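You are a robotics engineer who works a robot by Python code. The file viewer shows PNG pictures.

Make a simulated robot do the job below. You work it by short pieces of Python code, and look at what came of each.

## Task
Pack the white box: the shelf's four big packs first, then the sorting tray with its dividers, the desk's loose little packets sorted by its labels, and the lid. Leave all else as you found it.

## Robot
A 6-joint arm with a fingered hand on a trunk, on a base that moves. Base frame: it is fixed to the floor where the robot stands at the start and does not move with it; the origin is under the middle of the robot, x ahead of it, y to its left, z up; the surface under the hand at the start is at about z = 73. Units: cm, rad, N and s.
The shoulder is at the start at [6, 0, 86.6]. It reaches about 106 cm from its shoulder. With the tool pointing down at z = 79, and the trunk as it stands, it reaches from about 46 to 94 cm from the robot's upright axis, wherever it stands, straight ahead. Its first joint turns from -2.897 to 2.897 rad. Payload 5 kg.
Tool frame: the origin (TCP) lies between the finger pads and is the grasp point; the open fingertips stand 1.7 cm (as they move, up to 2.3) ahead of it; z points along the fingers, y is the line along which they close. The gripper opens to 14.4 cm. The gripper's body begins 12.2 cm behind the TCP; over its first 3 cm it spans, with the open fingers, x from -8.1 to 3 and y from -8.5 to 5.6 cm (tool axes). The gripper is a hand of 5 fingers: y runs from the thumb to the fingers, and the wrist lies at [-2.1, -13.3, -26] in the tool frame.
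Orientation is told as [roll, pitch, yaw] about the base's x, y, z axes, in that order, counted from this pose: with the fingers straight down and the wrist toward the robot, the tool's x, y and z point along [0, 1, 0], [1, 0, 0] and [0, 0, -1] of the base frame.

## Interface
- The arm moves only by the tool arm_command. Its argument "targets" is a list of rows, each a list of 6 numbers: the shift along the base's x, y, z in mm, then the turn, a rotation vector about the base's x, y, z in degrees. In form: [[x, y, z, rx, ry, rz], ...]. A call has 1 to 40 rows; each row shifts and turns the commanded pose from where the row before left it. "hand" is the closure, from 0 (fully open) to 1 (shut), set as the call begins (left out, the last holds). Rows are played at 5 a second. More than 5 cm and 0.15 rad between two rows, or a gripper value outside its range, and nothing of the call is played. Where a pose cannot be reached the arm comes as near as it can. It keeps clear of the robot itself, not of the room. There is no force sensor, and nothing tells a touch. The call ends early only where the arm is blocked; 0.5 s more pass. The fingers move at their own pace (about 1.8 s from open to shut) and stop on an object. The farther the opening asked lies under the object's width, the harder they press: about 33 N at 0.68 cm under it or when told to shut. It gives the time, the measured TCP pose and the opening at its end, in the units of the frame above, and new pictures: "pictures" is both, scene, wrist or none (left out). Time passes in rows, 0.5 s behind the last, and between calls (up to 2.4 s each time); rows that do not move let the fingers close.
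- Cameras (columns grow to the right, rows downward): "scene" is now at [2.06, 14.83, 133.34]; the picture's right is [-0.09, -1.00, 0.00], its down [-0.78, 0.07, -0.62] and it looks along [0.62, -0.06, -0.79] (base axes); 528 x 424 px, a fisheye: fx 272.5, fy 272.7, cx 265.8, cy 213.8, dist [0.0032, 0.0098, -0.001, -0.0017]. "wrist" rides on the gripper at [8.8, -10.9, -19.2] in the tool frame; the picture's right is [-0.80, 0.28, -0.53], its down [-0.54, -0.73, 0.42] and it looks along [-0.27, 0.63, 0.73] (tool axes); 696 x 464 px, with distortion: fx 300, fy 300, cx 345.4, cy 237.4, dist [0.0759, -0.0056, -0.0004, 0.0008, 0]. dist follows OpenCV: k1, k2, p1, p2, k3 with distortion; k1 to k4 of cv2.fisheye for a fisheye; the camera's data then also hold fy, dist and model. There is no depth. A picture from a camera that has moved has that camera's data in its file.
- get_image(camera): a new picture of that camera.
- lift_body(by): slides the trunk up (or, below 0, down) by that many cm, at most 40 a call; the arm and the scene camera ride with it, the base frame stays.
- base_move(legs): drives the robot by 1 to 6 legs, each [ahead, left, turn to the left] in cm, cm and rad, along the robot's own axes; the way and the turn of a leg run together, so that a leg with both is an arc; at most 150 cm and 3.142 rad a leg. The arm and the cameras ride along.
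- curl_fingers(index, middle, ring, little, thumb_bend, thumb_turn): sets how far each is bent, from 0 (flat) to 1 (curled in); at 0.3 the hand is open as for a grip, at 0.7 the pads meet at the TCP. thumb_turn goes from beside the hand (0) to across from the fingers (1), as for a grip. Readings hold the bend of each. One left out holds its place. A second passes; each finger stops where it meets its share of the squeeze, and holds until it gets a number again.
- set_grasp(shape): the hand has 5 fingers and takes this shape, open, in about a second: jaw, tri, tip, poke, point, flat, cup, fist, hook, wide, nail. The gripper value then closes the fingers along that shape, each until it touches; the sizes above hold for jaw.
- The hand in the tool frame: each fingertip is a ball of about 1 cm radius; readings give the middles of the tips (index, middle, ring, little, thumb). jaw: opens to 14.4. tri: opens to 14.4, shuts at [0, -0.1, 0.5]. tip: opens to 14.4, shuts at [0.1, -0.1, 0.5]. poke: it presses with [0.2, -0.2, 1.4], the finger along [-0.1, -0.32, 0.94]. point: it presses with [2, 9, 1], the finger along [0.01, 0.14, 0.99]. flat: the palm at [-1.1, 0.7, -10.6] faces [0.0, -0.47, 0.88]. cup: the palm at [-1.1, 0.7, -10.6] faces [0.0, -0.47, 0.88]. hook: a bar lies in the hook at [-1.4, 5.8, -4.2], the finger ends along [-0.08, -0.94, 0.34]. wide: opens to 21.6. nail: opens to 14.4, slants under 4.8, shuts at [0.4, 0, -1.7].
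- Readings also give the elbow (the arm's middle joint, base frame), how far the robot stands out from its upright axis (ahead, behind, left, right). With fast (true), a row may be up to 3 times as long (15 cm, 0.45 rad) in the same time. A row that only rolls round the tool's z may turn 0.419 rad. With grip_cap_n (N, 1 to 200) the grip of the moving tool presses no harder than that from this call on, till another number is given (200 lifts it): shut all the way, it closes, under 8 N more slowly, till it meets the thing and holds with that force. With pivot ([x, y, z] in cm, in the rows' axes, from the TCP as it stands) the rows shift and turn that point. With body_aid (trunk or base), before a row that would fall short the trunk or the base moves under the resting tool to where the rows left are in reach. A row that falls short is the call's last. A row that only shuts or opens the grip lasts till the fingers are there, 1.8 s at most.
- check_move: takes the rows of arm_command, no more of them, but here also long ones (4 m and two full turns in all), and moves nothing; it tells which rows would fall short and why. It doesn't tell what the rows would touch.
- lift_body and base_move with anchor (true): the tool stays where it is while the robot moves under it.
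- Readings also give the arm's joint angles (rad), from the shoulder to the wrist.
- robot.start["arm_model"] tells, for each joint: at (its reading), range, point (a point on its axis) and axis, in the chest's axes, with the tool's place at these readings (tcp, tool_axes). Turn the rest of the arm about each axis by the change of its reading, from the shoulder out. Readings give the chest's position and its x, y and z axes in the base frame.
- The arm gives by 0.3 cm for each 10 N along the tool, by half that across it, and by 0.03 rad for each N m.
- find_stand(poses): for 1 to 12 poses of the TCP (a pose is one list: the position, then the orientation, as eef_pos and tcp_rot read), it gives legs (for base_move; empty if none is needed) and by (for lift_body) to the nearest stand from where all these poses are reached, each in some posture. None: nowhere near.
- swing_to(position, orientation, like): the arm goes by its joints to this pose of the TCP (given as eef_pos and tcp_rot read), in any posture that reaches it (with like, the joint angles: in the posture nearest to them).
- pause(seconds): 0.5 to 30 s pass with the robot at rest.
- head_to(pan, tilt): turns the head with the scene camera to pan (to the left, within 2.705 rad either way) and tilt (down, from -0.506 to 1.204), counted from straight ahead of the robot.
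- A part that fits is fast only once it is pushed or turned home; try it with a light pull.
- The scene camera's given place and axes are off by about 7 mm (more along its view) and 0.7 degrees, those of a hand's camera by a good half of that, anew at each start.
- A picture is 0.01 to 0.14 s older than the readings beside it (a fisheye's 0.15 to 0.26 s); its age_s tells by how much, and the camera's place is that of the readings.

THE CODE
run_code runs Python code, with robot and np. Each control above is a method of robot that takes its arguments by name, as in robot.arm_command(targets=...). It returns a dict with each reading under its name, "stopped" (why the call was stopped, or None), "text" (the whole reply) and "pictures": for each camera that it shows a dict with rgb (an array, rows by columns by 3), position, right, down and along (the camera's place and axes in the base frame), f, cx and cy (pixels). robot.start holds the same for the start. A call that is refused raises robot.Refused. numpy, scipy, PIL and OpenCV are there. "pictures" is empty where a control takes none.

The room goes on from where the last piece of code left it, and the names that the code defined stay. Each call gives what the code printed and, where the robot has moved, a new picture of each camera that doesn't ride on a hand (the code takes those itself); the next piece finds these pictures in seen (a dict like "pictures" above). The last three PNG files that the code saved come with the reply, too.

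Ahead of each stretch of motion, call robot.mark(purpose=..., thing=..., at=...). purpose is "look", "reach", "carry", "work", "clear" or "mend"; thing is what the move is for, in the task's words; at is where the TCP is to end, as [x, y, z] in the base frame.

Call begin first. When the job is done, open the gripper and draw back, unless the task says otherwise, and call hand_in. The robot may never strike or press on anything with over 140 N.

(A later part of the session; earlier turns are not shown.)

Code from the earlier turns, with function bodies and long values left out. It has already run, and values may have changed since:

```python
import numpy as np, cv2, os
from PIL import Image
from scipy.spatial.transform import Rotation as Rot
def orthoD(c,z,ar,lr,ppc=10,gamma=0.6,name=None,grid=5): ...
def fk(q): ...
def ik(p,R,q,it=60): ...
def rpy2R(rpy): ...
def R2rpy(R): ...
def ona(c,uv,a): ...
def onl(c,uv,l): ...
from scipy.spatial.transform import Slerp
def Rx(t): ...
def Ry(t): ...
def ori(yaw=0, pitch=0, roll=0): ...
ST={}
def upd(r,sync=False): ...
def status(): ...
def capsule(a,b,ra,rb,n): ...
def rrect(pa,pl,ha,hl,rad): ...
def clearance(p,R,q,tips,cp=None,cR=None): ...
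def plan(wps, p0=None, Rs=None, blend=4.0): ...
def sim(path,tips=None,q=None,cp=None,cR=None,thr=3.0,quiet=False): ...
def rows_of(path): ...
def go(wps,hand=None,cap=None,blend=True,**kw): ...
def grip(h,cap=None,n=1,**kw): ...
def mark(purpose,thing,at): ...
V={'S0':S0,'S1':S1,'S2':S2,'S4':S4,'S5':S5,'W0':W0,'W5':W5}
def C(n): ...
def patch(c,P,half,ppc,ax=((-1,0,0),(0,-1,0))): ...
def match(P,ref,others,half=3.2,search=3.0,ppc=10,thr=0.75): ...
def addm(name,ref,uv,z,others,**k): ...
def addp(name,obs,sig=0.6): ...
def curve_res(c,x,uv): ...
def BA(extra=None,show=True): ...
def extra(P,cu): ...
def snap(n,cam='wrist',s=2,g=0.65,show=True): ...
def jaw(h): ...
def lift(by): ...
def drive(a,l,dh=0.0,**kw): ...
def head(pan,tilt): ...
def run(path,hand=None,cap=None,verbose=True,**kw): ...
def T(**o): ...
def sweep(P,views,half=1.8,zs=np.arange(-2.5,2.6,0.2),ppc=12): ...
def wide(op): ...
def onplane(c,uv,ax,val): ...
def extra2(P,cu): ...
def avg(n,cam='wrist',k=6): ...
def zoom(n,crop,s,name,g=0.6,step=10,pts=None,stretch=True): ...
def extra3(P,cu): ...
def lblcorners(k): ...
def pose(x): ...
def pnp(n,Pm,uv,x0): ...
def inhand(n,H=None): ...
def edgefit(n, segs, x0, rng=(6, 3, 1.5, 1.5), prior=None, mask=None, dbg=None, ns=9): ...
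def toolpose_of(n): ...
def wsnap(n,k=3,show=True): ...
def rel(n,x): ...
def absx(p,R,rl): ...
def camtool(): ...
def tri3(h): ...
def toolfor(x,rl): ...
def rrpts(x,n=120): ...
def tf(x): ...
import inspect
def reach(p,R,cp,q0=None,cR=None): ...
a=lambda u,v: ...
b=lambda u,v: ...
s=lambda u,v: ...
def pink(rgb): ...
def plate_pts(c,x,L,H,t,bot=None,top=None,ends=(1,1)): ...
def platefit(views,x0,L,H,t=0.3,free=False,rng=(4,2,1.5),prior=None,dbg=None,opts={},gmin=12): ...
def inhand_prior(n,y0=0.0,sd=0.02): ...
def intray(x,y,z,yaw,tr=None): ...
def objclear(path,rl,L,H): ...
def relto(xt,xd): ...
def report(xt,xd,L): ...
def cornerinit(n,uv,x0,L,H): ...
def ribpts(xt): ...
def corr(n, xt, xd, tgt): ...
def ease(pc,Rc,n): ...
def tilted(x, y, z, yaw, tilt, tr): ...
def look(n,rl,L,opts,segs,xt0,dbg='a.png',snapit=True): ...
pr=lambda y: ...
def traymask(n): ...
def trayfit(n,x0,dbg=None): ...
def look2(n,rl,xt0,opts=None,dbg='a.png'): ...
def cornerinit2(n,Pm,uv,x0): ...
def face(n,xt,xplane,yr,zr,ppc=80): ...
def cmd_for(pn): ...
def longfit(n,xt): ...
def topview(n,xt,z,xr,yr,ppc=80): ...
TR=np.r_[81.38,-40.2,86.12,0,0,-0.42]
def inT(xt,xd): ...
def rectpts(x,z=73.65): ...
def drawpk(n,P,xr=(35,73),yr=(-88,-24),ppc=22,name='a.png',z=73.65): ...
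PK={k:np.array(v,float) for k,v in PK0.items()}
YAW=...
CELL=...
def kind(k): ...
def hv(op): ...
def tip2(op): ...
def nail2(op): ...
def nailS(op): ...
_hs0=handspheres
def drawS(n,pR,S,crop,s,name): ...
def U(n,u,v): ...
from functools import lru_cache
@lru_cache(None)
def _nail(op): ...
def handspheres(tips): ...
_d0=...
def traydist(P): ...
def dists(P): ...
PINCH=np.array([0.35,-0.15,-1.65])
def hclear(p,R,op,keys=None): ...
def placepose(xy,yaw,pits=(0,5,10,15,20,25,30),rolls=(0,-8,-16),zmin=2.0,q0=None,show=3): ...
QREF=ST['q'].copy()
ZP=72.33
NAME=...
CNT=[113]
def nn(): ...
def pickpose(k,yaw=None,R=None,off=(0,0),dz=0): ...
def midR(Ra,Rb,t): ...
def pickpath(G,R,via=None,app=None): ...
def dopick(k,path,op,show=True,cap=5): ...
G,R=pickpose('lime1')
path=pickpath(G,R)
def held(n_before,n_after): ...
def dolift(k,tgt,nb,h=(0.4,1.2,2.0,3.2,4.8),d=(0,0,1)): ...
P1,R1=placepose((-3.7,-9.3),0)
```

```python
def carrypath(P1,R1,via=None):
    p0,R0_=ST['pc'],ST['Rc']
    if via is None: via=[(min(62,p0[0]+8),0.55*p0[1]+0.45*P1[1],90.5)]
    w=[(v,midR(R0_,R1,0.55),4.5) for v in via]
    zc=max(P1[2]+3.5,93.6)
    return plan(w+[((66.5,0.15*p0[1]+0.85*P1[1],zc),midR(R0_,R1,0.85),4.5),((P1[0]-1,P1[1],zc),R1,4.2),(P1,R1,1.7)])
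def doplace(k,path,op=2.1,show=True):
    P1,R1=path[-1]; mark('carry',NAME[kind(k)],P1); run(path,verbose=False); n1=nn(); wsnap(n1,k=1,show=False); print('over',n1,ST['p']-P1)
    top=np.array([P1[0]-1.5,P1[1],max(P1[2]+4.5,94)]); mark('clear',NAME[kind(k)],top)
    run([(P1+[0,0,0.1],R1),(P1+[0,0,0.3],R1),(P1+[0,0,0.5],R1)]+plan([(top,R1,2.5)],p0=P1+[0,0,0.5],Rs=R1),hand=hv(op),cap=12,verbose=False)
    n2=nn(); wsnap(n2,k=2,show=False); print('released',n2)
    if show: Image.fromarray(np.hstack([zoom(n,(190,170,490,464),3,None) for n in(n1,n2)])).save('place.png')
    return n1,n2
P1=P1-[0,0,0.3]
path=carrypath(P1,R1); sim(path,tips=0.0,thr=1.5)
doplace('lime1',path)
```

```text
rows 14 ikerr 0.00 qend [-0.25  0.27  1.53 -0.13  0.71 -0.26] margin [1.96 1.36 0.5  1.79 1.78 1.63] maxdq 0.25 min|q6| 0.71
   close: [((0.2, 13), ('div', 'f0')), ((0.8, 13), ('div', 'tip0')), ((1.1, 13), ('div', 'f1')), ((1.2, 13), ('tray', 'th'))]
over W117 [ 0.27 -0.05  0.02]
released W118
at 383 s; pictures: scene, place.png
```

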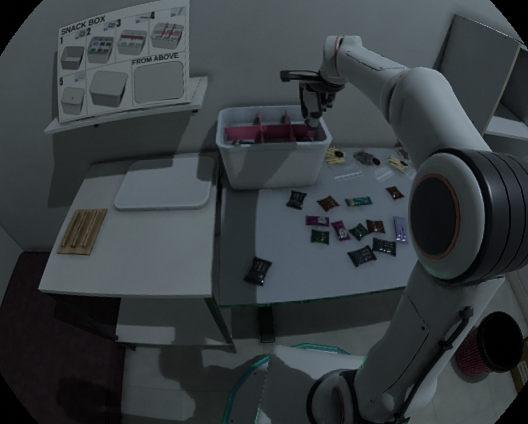

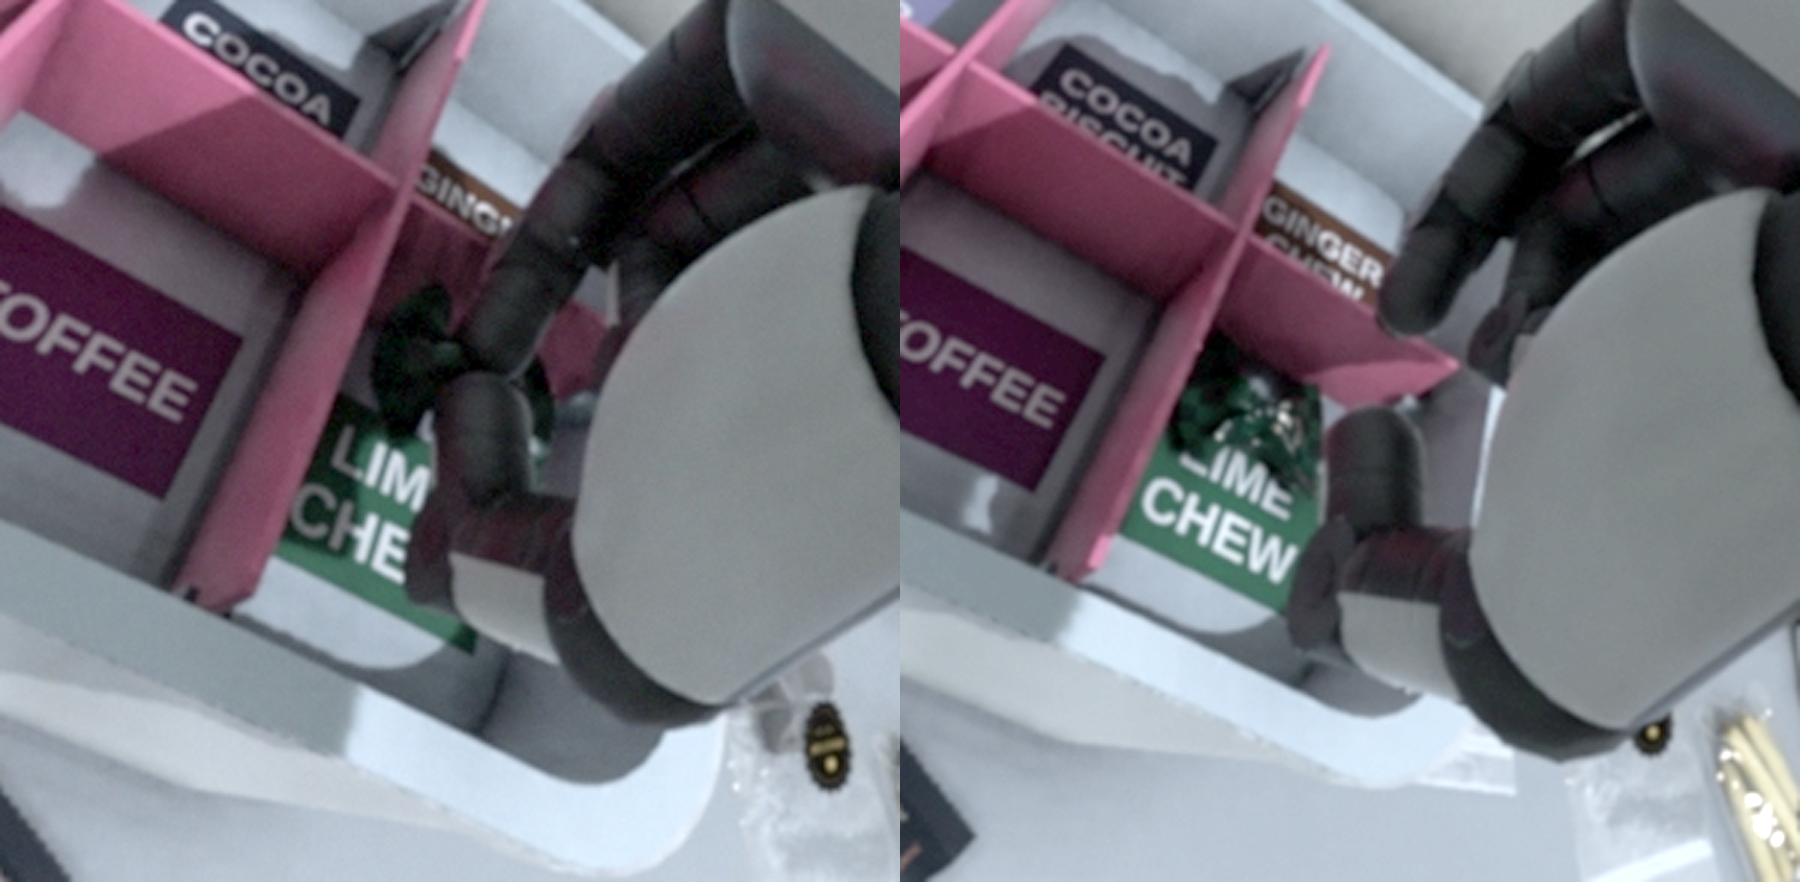

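```python
def dopick(k,path,op,show=True,cap=5,shut=0.0,rows=4):
    G,R=path[-1]; mark('reach',NAME[kind(k)],G)
    run(path,hand=hv(op),cap=12,verbose=False); n1=nn(); wsnap(n1,k=1,show=False); print('down',n1,ST['p']-G,ST['pf']-G,ST['tips'][[0,4]].tolist())
    run([(G,R)]*rows,hand=hv(shut),cap=cap,verbose=False); n2=nn(); wsnap(n2,k=1,show=False); print('shut',n2,ST['r']['clock'],ST['r']['opening'],ST['p']-G,ST['tips'][[0,4]].tolist())
    if show: Image.fromarray(np.hstack([zoom(n,(250,200,430,380),4,None) for n in(n1,n2)])).save('pick.png')
    return n1,n2
zoom('W118',(0,60,330,360),4,'a.png')
G,R=pickpose('coconut1'); path=pickpath(G,R,via=[(67,-63,92.5)]); sim(path,tips=4.2,thr=2.5)
n1,n2=dopick('coconut1',path,4.2,shut=1.0)
P1,R1=placepose((-7.0,8.6),0,show=1)
n=dolift('coconut1',P1,n2)
```

```text
rows 14 ikerr 0.00 qend [ 0.15  0.22  2.    0.6   0.51 -1.2 ] margin [2.61 1.53 0.57 2.27 1.99 1.8 ] maxdq 0.13 min|q6| 0.51
   close: [((-0.1, 13), ('desk', 'tip0')), ((-0.0, 13), ('desk', 'tip4')), ((0.5, 13), ('desk', 'f0')), ((0.6, 13), ('desk', 'th')), ((1.7, 13), ('desk', 'f1')), ((2.0, 2), ('box', 'tip0')), ((2.2, 1), ('box', 'tip4')), ((2.2, 13), ('desk', 'f2'))]
down W119 [0.12 0.04 0.18] [ 0.02 -0.01  0.06] [[0.2, 2.98, -1.67], [0.17, -3.14, -1.82]]
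shut W120 388.0 0.71 [ 0.11  0.   -0.06] [[0.52, 1.04, -1.68], [0.27, -1.72, -1.82]]
   place z 5.5 pitch 0 roll 0 wall 11.3 ledge 7.3 q6 0.93
lifted W121 0.43 (np.float64(0.7822870851659336), 5002, 4164)
at 390 s; pictures: scene, a.png, pick.png, lift.png
```

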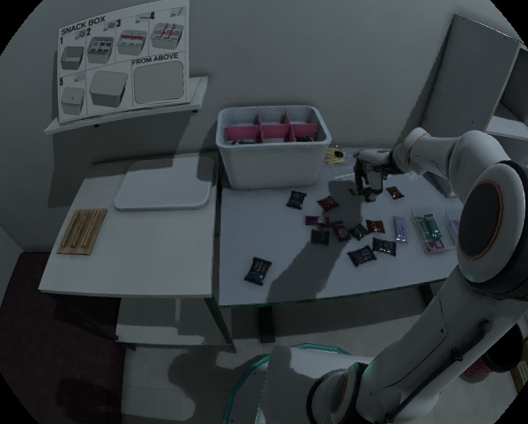

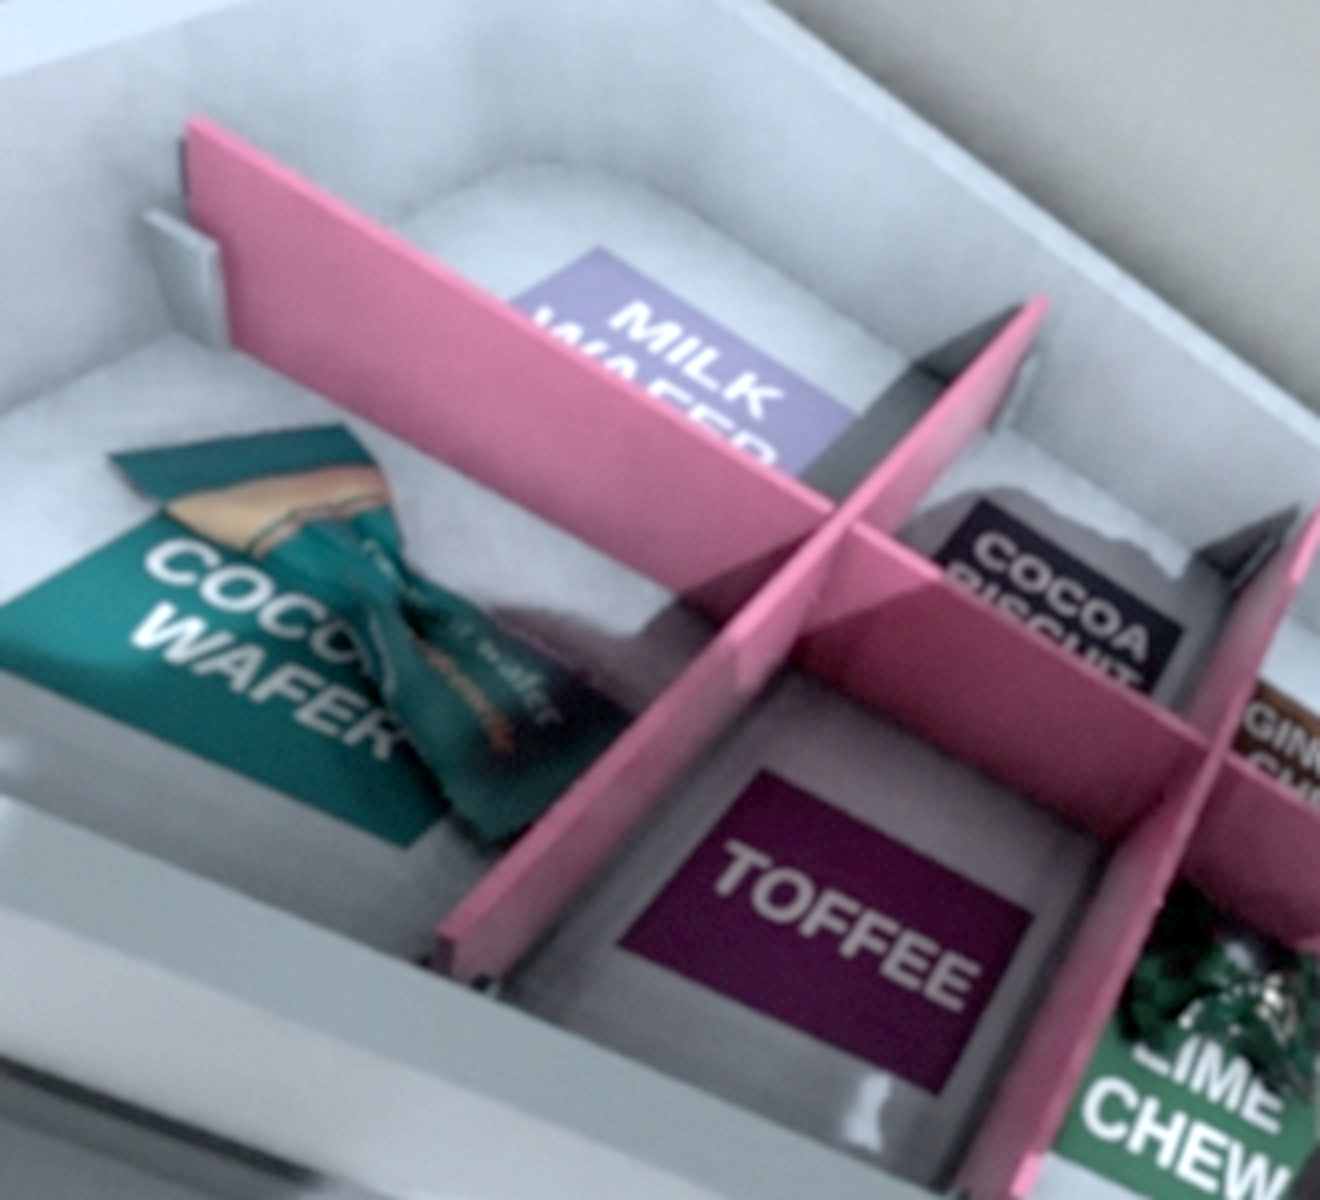

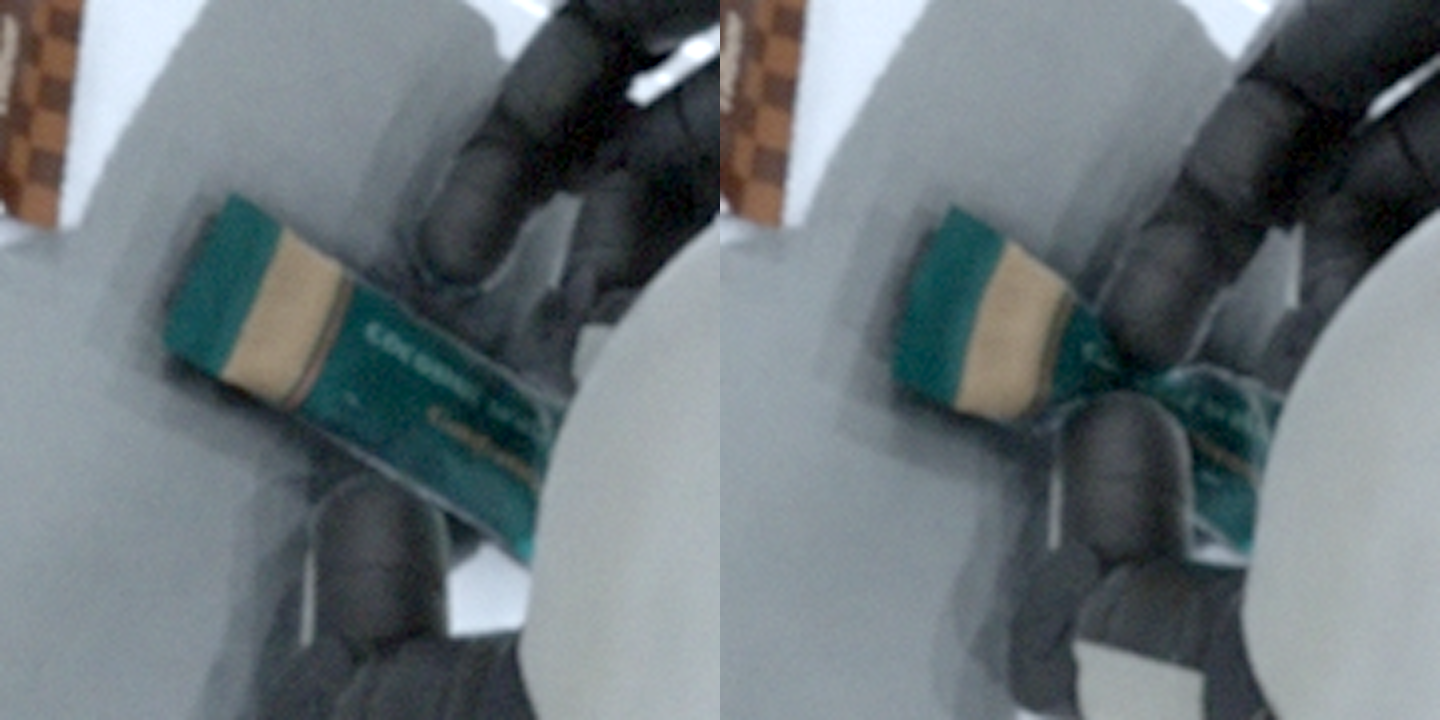

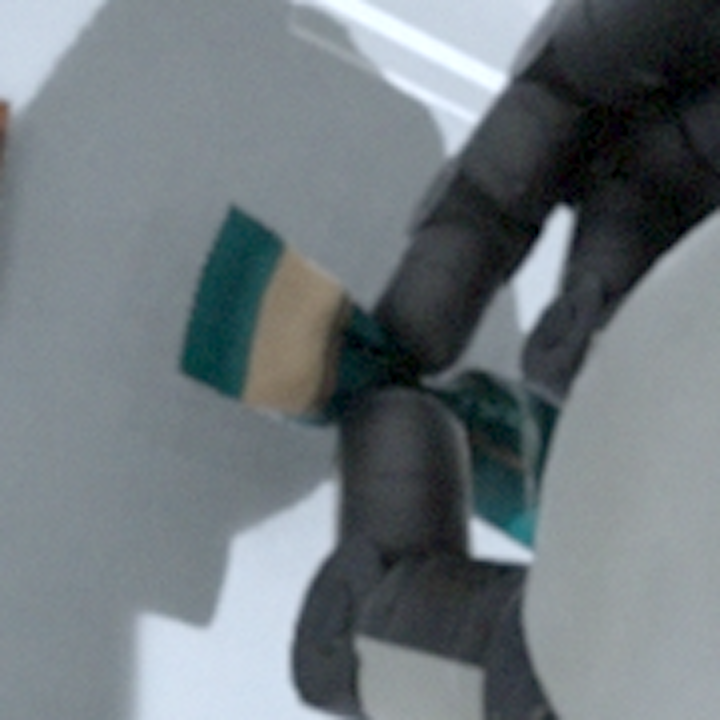

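```python
P1,R1=placepose((-6.7,8.7),0,show=1); P1=P1-[0,0,0.25]
path=carrypath(P1,R1,via=[(62,-58,90.5)]); sim(path,tips=0.5,thr=1.5)
doplace('coconut1',path,op=2.4)
G,R=pickpose('cocoa1'); path=pickpath(G,R,via=[(62,-32,92.5)]); sim(path,tips=4.9,thr=1.5)
```

```text
place z 5.4 pitch 0 roll 0 wall 11.0 ledge 7.2 q6 0.93
rows 15 ikerr 0.00 qend [-0.58  0.31  1.43 -0.49  0.92  0.16] margin [2.28 1.38 0.61 2.37 1.86 1.92] maxdq 0.16 min|q6| 0.61
   close: [((-0.3, 14), ('box', 'th')), ((0.1, 14), ('tray', 'th')), ((1.0, 13), ('tray', 'tip4'))]
over W122 [0.11 0.21 0.21]
released W123
rows 17 ikerr 0.00 qend [-0.39 -0.18  2.45  0.66  0.88 -1.95] margin [2.27 1.2  0.12 2.2  1.84 1.06] maxdq 0.22 min|q6| 0.88
   close: [((-0.1, 16), ('desk', 'tip0')), ((-0.0, 16), ('desk', 'tip4')), ((0.5, 16), ('desk', 'f0')), ((0.6, 16), ('desk', 'th'))]
at 395 s; pictures: scene, place.png
```

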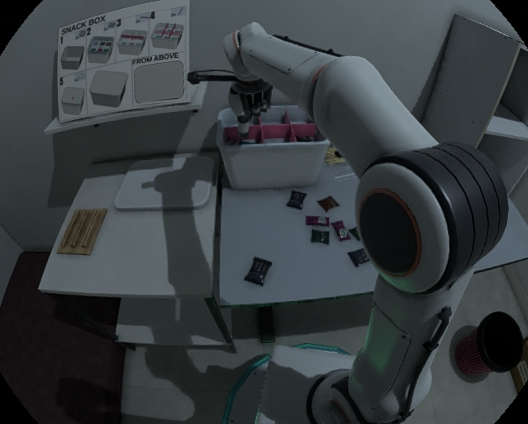

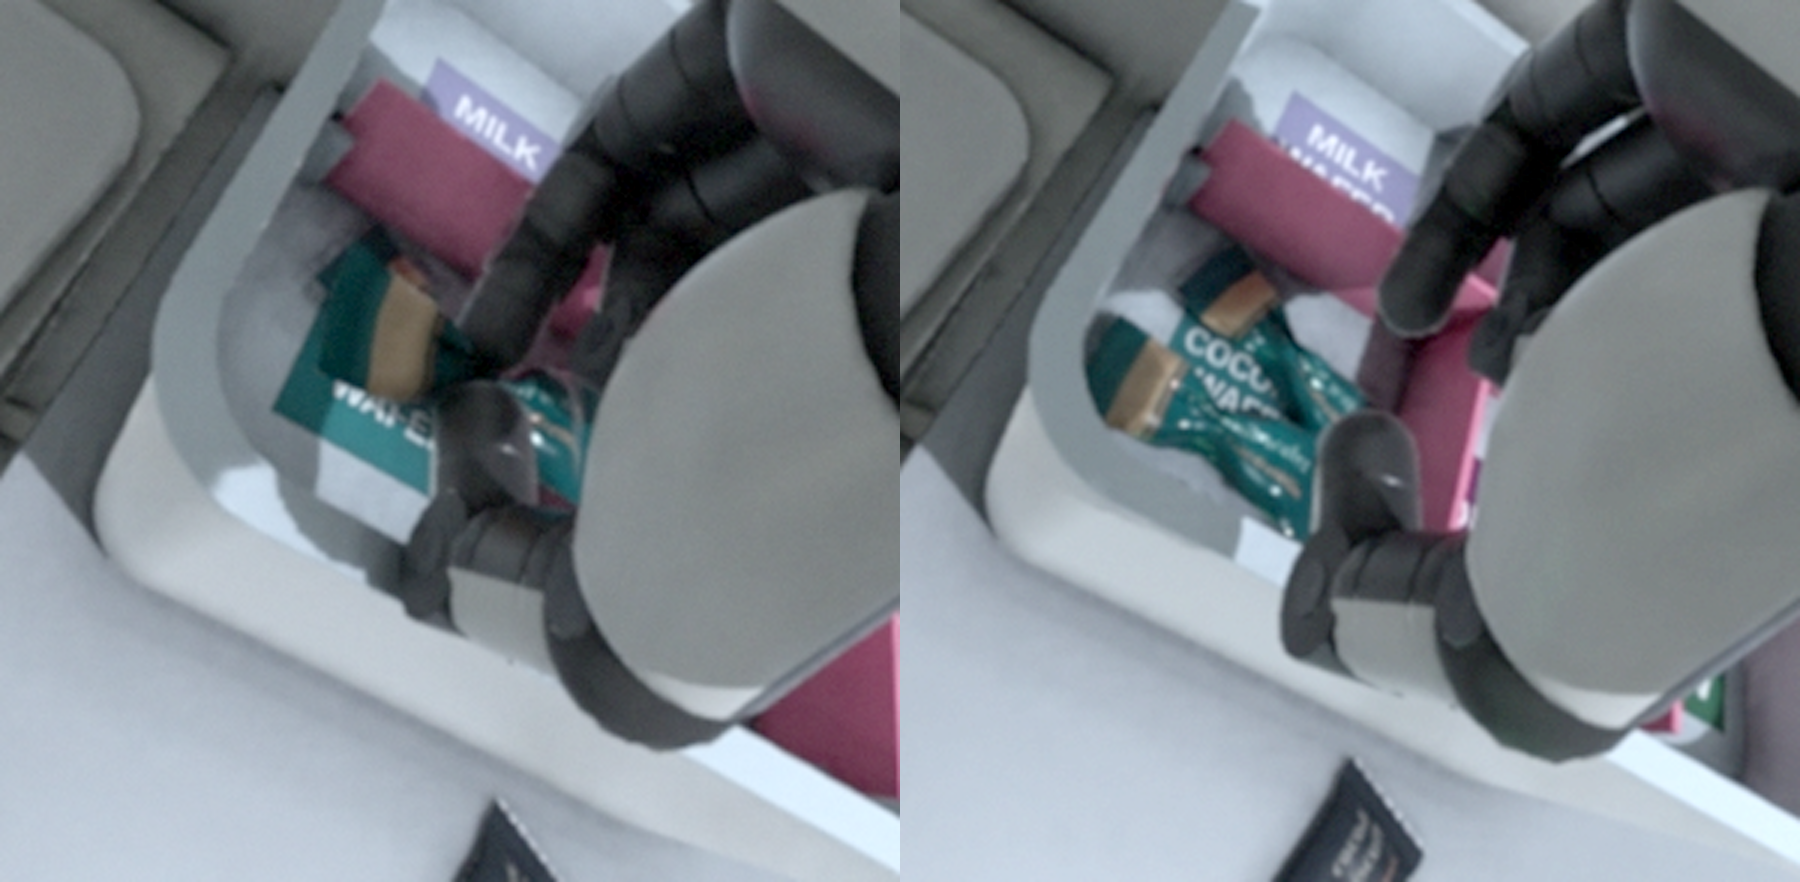

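```python
n1,n2=dopick('cocoa1',path,4.9,shut=1.6,rows=5)
for yw in(0,-12,-20,12): 
    print(yw); placepose((6.8,-1.4),yw,pits=(15,20,25,30,35),rolls=(0,-8,-16,-24),show=2)
n=dolift('cocoa1',intray(6.8,-1.4,4,0)[:3],n2)
```

```text
down W124 [0.13 0.14 0.13] [-0.01  0.2   0.07] [[0.18, 3.52, -1.56], [0.19, -3.71, -1.69]]
shut W125 401.5 1.08 [0.15 0.15 0.05] [[0.46, 1.21, -1.59], [0.2, -2.04, -1.81]]
0
   place z 7.0 pitch 35 roll -24 wall 1.0 ledge 8.3 q6 0.37
   place z 6.7 pitch 30 roll -24 wall 0.4 ledge 7.1 q6 0.41
-12
   place z 7.3 pitch 35 roll -16 wall 1.1 ledge 5.7 q6 0.49
   place z 7.2 pitch 35 roll -8 wall 1.1 ledge 6.6 q6 0.40
-20
   place z 6.5 pitch 30 roll 0 wall 0.7 ledge 6.3 q6 0.44
   place z 6.7 pitch 30 roll -8 wall 0.7 ledge 4.7 q6 0.54
12
   place z 6.0 pitch 30 roll -24 wall 0.6 ledge 10.0 q6 0.26
   place z 6.3 pitch 35 roll -24 wall 1.2 ledge 11.2 q6 0.18
lifted W126 0.99 (np.float64(0.8552795031055901), 4830, 5131)
at 403 s; pictures: scene, pick.png, lift.png
```

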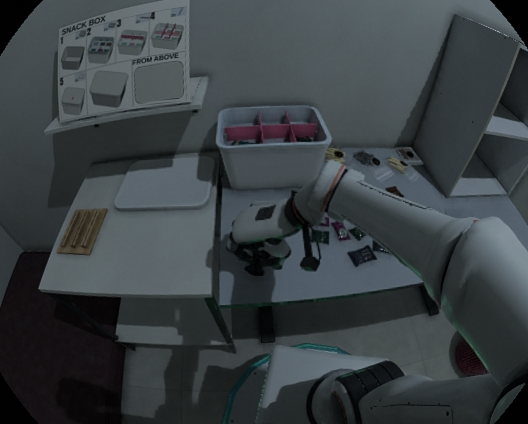

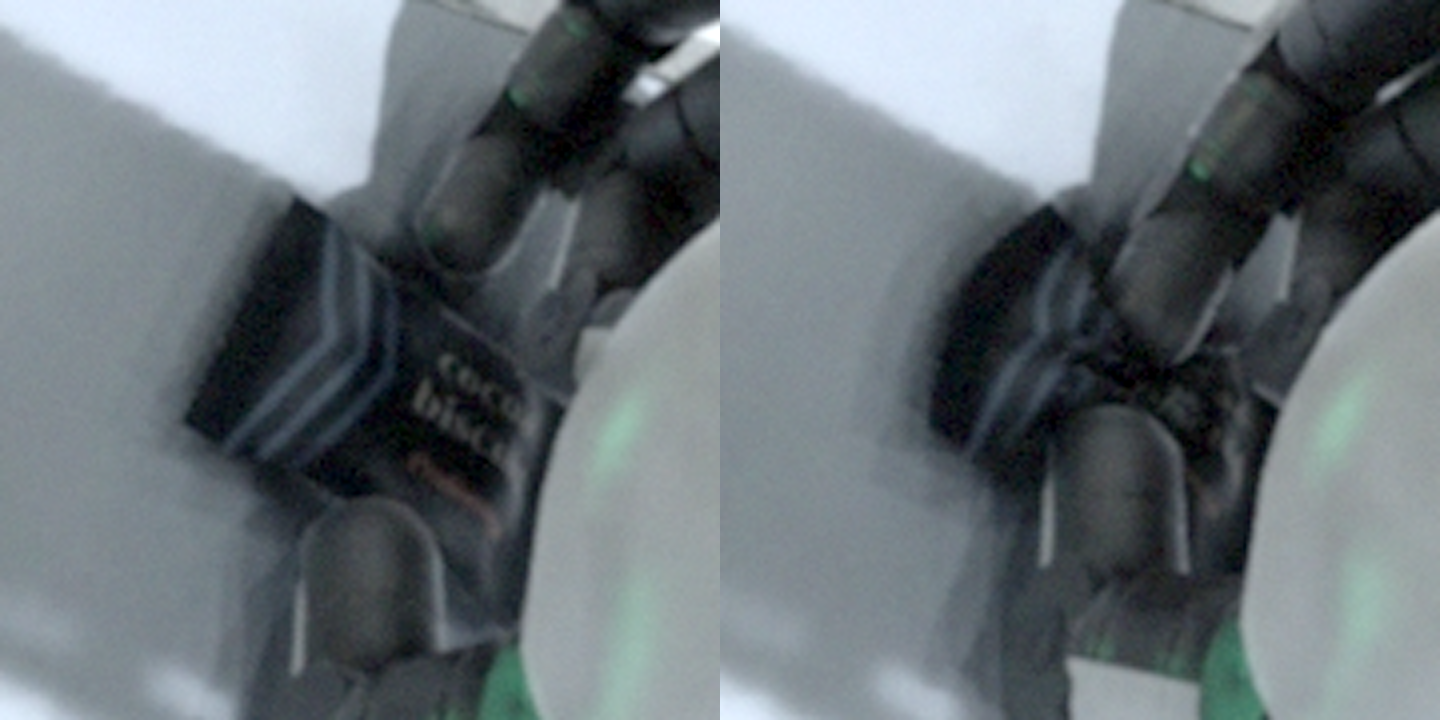

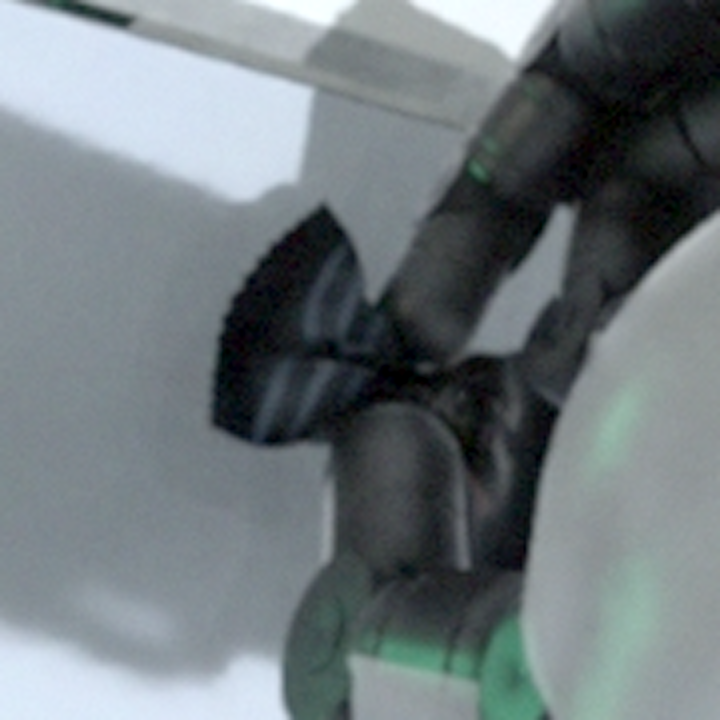

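```python
import inspect
status()
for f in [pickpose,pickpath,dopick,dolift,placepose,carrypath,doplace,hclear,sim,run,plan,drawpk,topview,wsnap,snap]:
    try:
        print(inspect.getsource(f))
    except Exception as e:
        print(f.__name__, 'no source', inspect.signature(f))
print(PK); print(YAW); print(CELL); print(NAME)
```

```text
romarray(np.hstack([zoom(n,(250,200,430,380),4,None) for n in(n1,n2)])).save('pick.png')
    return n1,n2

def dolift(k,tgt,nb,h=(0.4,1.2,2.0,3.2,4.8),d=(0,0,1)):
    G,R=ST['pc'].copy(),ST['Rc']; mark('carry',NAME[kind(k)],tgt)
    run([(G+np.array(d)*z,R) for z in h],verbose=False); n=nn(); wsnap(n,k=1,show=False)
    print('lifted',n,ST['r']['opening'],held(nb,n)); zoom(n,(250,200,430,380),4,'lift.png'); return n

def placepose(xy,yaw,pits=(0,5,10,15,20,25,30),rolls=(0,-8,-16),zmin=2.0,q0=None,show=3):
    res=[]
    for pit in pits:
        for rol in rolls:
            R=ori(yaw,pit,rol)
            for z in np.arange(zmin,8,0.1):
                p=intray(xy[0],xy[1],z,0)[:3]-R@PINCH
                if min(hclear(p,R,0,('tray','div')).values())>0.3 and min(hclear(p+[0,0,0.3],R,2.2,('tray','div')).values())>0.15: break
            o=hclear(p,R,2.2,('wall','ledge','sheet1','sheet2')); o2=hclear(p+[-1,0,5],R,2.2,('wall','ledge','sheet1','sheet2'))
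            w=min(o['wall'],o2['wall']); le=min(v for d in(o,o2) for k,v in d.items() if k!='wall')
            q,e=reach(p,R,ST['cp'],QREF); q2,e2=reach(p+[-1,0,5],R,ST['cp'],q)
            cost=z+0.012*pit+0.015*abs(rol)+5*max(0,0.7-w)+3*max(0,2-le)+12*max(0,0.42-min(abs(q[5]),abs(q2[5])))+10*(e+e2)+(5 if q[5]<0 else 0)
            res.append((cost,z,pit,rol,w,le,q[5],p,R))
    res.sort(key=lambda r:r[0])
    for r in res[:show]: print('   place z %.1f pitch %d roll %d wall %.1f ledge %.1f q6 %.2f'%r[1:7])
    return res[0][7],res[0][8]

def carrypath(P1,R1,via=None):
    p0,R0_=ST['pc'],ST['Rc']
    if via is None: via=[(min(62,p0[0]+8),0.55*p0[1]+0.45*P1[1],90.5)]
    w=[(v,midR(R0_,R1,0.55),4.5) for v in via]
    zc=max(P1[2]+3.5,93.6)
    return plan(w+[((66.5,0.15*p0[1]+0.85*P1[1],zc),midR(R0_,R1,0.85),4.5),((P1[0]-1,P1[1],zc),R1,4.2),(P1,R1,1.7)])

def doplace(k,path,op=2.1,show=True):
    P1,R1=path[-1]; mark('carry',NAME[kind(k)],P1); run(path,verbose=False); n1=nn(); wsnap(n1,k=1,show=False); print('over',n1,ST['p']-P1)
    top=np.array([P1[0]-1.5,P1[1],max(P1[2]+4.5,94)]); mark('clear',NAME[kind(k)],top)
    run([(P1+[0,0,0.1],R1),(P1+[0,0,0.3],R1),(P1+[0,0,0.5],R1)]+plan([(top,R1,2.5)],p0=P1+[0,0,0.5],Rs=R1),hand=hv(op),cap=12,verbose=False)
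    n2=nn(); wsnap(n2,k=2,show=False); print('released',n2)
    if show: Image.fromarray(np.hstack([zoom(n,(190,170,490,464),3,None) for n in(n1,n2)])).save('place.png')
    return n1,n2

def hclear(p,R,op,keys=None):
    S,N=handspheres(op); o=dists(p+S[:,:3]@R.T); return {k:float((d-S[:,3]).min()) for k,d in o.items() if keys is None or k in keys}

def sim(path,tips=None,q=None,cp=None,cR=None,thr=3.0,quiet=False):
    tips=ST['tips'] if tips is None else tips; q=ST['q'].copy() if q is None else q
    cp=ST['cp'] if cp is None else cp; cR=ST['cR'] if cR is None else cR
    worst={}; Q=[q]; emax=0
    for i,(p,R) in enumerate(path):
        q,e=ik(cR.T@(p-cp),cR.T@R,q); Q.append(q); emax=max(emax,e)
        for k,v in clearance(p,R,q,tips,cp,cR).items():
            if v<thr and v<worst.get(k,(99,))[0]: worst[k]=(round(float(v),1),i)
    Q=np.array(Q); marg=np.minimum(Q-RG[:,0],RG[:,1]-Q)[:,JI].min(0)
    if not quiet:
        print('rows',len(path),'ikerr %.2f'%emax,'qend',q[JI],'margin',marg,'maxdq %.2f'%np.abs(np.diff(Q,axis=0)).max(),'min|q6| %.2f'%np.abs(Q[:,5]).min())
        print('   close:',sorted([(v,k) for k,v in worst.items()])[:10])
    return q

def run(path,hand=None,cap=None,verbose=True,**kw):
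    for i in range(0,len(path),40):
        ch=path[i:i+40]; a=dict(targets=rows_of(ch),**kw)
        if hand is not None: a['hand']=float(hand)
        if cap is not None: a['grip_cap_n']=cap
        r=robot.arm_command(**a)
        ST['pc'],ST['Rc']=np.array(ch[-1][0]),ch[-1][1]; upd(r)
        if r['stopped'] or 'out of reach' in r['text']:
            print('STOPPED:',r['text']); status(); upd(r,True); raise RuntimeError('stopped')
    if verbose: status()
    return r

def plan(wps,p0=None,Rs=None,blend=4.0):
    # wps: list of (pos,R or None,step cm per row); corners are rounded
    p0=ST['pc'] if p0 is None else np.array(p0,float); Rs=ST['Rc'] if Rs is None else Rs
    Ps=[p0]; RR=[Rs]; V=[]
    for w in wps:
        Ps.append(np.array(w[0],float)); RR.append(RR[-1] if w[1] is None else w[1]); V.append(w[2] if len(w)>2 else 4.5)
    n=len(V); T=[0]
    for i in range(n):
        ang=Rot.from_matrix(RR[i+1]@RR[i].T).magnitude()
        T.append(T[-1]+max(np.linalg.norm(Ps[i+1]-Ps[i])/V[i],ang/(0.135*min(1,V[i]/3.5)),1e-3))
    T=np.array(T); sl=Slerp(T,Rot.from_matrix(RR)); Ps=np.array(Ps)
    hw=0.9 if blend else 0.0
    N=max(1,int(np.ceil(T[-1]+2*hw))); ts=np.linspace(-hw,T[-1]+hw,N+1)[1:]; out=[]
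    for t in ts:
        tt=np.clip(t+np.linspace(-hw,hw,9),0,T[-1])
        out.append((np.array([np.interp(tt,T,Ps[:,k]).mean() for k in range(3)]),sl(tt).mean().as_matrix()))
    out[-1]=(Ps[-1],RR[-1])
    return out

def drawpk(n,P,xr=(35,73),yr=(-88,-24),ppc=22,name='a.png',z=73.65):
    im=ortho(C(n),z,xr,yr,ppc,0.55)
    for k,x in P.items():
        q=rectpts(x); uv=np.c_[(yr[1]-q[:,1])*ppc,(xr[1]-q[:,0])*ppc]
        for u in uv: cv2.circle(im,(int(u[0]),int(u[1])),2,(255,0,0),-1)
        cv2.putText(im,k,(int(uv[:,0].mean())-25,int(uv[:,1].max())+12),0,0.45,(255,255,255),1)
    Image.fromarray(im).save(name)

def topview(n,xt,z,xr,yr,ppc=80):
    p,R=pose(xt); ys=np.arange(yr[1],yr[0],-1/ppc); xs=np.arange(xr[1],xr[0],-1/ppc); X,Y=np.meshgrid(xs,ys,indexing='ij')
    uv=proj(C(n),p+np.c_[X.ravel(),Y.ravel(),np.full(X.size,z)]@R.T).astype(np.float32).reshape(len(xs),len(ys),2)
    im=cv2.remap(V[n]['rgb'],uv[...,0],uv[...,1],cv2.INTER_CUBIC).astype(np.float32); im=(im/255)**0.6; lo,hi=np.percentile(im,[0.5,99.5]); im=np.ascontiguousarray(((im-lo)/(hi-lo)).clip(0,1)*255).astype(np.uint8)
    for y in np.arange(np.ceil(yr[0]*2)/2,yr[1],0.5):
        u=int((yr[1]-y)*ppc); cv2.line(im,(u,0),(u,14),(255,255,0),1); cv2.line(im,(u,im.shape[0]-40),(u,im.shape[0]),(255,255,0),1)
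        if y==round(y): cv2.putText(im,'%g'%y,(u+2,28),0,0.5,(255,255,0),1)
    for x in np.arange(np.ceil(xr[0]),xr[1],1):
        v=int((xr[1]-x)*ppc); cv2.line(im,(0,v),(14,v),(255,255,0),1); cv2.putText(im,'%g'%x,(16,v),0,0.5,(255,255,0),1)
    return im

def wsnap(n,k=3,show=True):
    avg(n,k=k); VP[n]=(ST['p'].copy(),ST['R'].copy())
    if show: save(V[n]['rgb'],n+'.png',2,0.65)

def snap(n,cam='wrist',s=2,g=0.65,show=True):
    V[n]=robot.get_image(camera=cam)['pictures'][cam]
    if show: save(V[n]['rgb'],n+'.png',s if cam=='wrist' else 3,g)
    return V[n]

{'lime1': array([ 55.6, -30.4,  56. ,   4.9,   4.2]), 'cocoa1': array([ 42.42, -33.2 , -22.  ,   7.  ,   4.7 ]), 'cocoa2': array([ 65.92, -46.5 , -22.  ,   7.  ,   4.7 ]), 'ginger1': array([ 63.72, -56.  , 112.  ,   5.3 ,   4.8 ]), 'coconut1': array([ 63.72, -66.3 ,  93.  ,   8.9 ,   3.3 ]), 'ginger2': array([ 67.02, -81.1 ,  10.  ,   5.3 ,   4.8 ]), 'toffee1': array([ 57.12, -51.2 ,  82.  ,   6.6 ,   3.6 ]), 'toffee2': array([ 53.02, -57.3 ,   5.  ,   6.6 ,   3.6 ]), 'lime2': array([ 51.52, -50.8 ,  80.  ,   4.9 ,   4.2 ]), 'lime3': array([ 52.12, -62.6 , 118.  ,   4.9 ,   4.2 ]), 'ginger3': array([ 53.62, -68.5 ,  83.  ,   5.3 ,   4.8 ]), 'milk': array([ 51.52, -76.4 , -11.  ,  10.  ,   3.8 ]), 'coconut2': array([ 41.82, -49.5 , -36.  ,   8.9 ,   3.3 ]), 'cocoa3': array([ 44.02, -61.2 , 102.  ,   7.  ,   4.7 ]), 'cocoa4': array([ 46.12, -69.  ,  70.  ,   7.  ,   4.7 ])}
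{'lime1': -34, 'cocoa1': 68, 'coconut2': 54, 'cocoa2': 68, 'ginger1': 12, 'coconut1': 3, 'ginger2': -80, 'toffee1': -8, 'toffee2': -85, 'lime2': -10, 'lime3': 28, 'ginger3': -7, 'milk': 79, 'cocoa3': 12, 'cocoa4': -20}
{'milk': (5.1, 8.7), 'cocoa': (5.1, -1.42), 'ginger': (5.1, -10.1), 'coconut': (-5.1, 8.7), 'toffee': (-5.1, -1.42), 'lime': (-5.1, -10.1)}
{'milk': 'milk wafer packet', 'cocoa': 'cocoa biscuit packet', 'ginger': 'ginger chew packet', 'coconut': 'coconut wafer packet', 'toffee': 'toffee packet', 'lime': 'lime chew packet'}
at 403 s; pictures: none, as the robot has not moved
```

```python
status(); print(PINCH, ZP, QREF)
n=nn(); wsnap(n,k=2)
s='S'+n[1:]; snap(s,'scene')
print(n,s)
```

```text
t 403.2 stopped None | cmd [ 42.62 -33.23  77.13] meas-cmd [ 0.11  0.01 -0.17] fk-cmd [-0.    0.11 -0.14] rot err deg [ 0.04  0.11 -0.18]
  open 0.99 nail bend [0.74, 0.94, 0.96, 0.97, 0.5, 1.0] tips [[0.46, 1.21, -1.59], [-1.37, -0.52, -6.98], [-3.5, -0.9, -8.02], [-5.15, -1.02, -8.89], [0.2, -2.04, -1.81]]
  q [-0.396, -0.264, 0.0, 2.391, 0.527, 0.986, -1.829] chest [  2.55 -47.93  86.14] head 0.001
[ 0.35 -0.15 -1.65] 72.33 [-0.63  0.35  0.    1.24 -0.73  1.2   0.37]
W127 S127
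at 403 s; pictures: W127.png, S127.png
```

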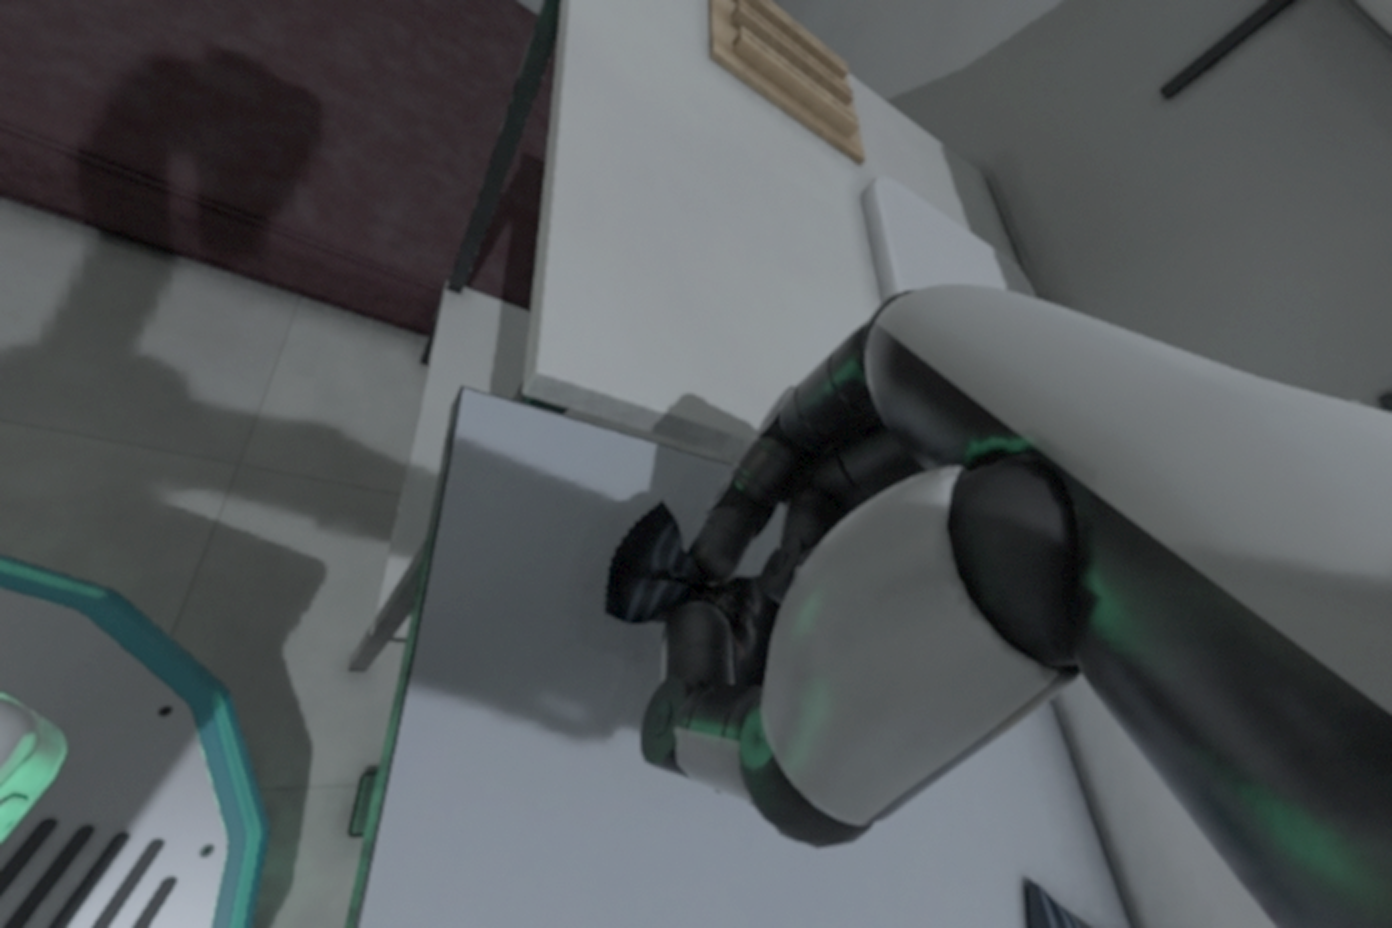

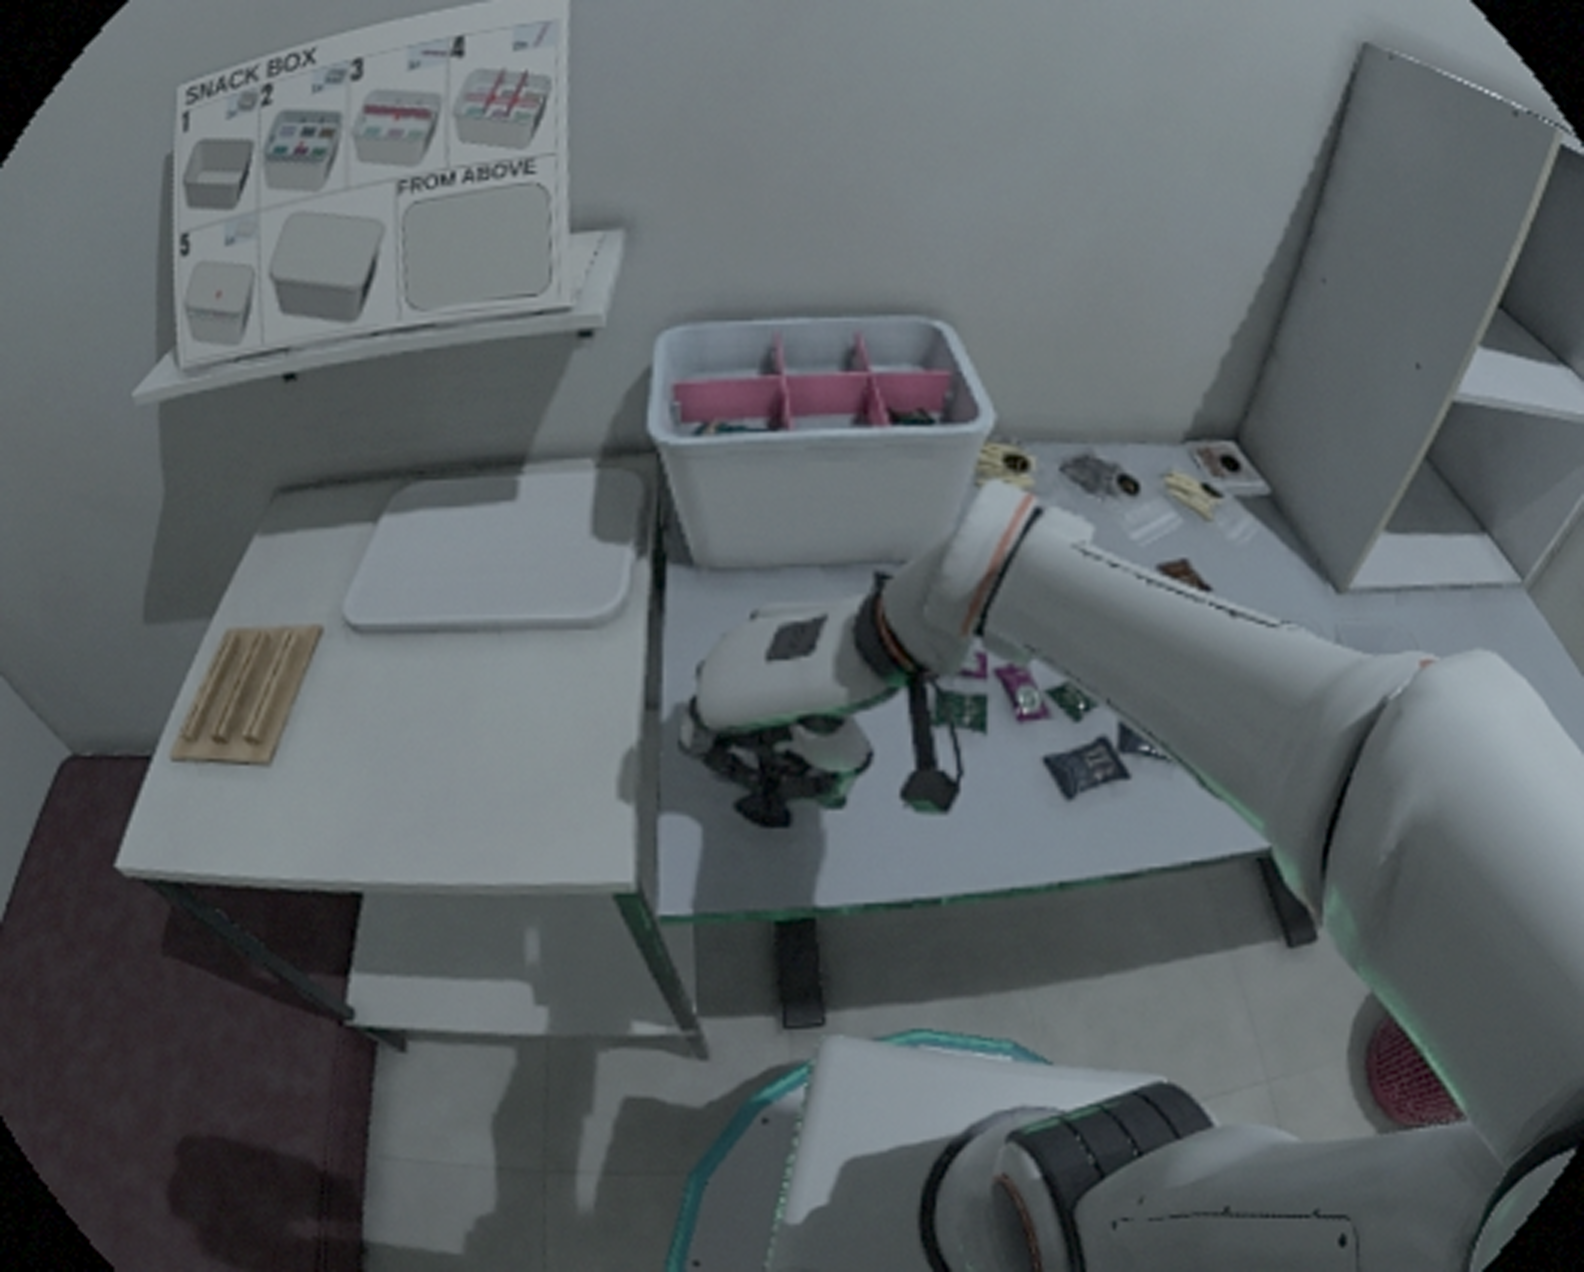

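```python
for xy,yw in [((6.5,-1.4),-20),((6.5,-1.4),-10),((6.8,-1.4),-15),((6.0,-1.4),-10)]:
    print(xy,yw); P1,R1=placepose(xy,yw,pits=(10,15,20,25,30,35),rolls=(8,0,-8),show=3)
```

```text
(6.5, -1.4) -20
   place z 6.8 pitch 30 roll 0 wall 1.0 ledge 6.3 q6 0.45
   place z 7.0 pitch 30 roll -8 wall 1.0 ledge 4.7 q6 0.54
   place z 7.1 pitch 35 roll 0 wall 1.6 ledge 6.4 q6 0.44
(6.5, -1.4) -10
   place z 7.1 pitch 30 roll -8 wall 0.7 ledge 6.6 q6 0.38
   place z 7.5 pitch 35 roll -8 wall 1.4 ledge 7.1 q6 0.37
   place z 7.0 pitch 30 roll 0 wall 0.7 ledge 8.0 q6 0.28
(6.8, -1.4) -15
   place z 7.2 pitch 35 roll -8 wall 1.2 ledge 6.0 q6 0.45
   place z 6.8 pitch 30 roll -8 wall 0.5 ledge 5.6 q6 0.46
   place z 7.0 pitch 35 roll 0 wall 1.2 ledge 7.2 q6 0.36
(6.0, -1.4) -10
   place z 6.8 pitch 25 roll -8 wall 0.7 ledge 6.3 q6 0.44
   place z 6.7 pitch 25 roll 0 wall 0.7 ledge 8.0 q6 0.35
   place z 7.3 pitch 30 roll -8 wall 1.2 ledge 6.8 q6 0.38
at 403 s; pictures: none, as the robot has not moved
```

```python
P1,R1=placepose((6.5,-1.3),-18,pits=(28,30),rolls=(0,-3,-6),show=3)
path=carrypath(P1,R1,via=[(50,-36,88)])
sim(path,1.0)
print(P1)
```

```text
place z 6.7 pitch 28 roll 0 wall 0.7 ledge 6.5 q6 0.43
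   place z 6.7 pitch 28 roll -3 wall 0.7 ledge 5.8 q6 0.47
   place z 6.8 pitch 30 roll 0 wall 0.9 ledge 6.5 q6 0.41
rows 20 ikerr 0.00 qend [-0.46  0.39  1.5  -1.26  0.43  1.35] margin [2.38 0.9  0.1  1.6  1.88 1.17] maxdq 0.41 min|q6| 0.28
   close: [((0.5, 19), ('div', 'th')), ((1.0, 19), ('wall', 'f0')), ((2.5, 13), ('box', 'th')), ((2.5, 19), ('tray', 'tip0')), ((2.7, 19), ('tray', 'f0')), ((2.8, 12), ('box', 'tip4')), ((2.9, 19), ('box', 'f0')), ((2.9, 19), ('box', 'tip0')), ((2.9, 19), ('div', 'tip4')), ((3.0, 13), ('tray', 'th'))]
[ 88.68 -41.93  91.38]
at 403 s; pictures: none, as the robot has not moved
```

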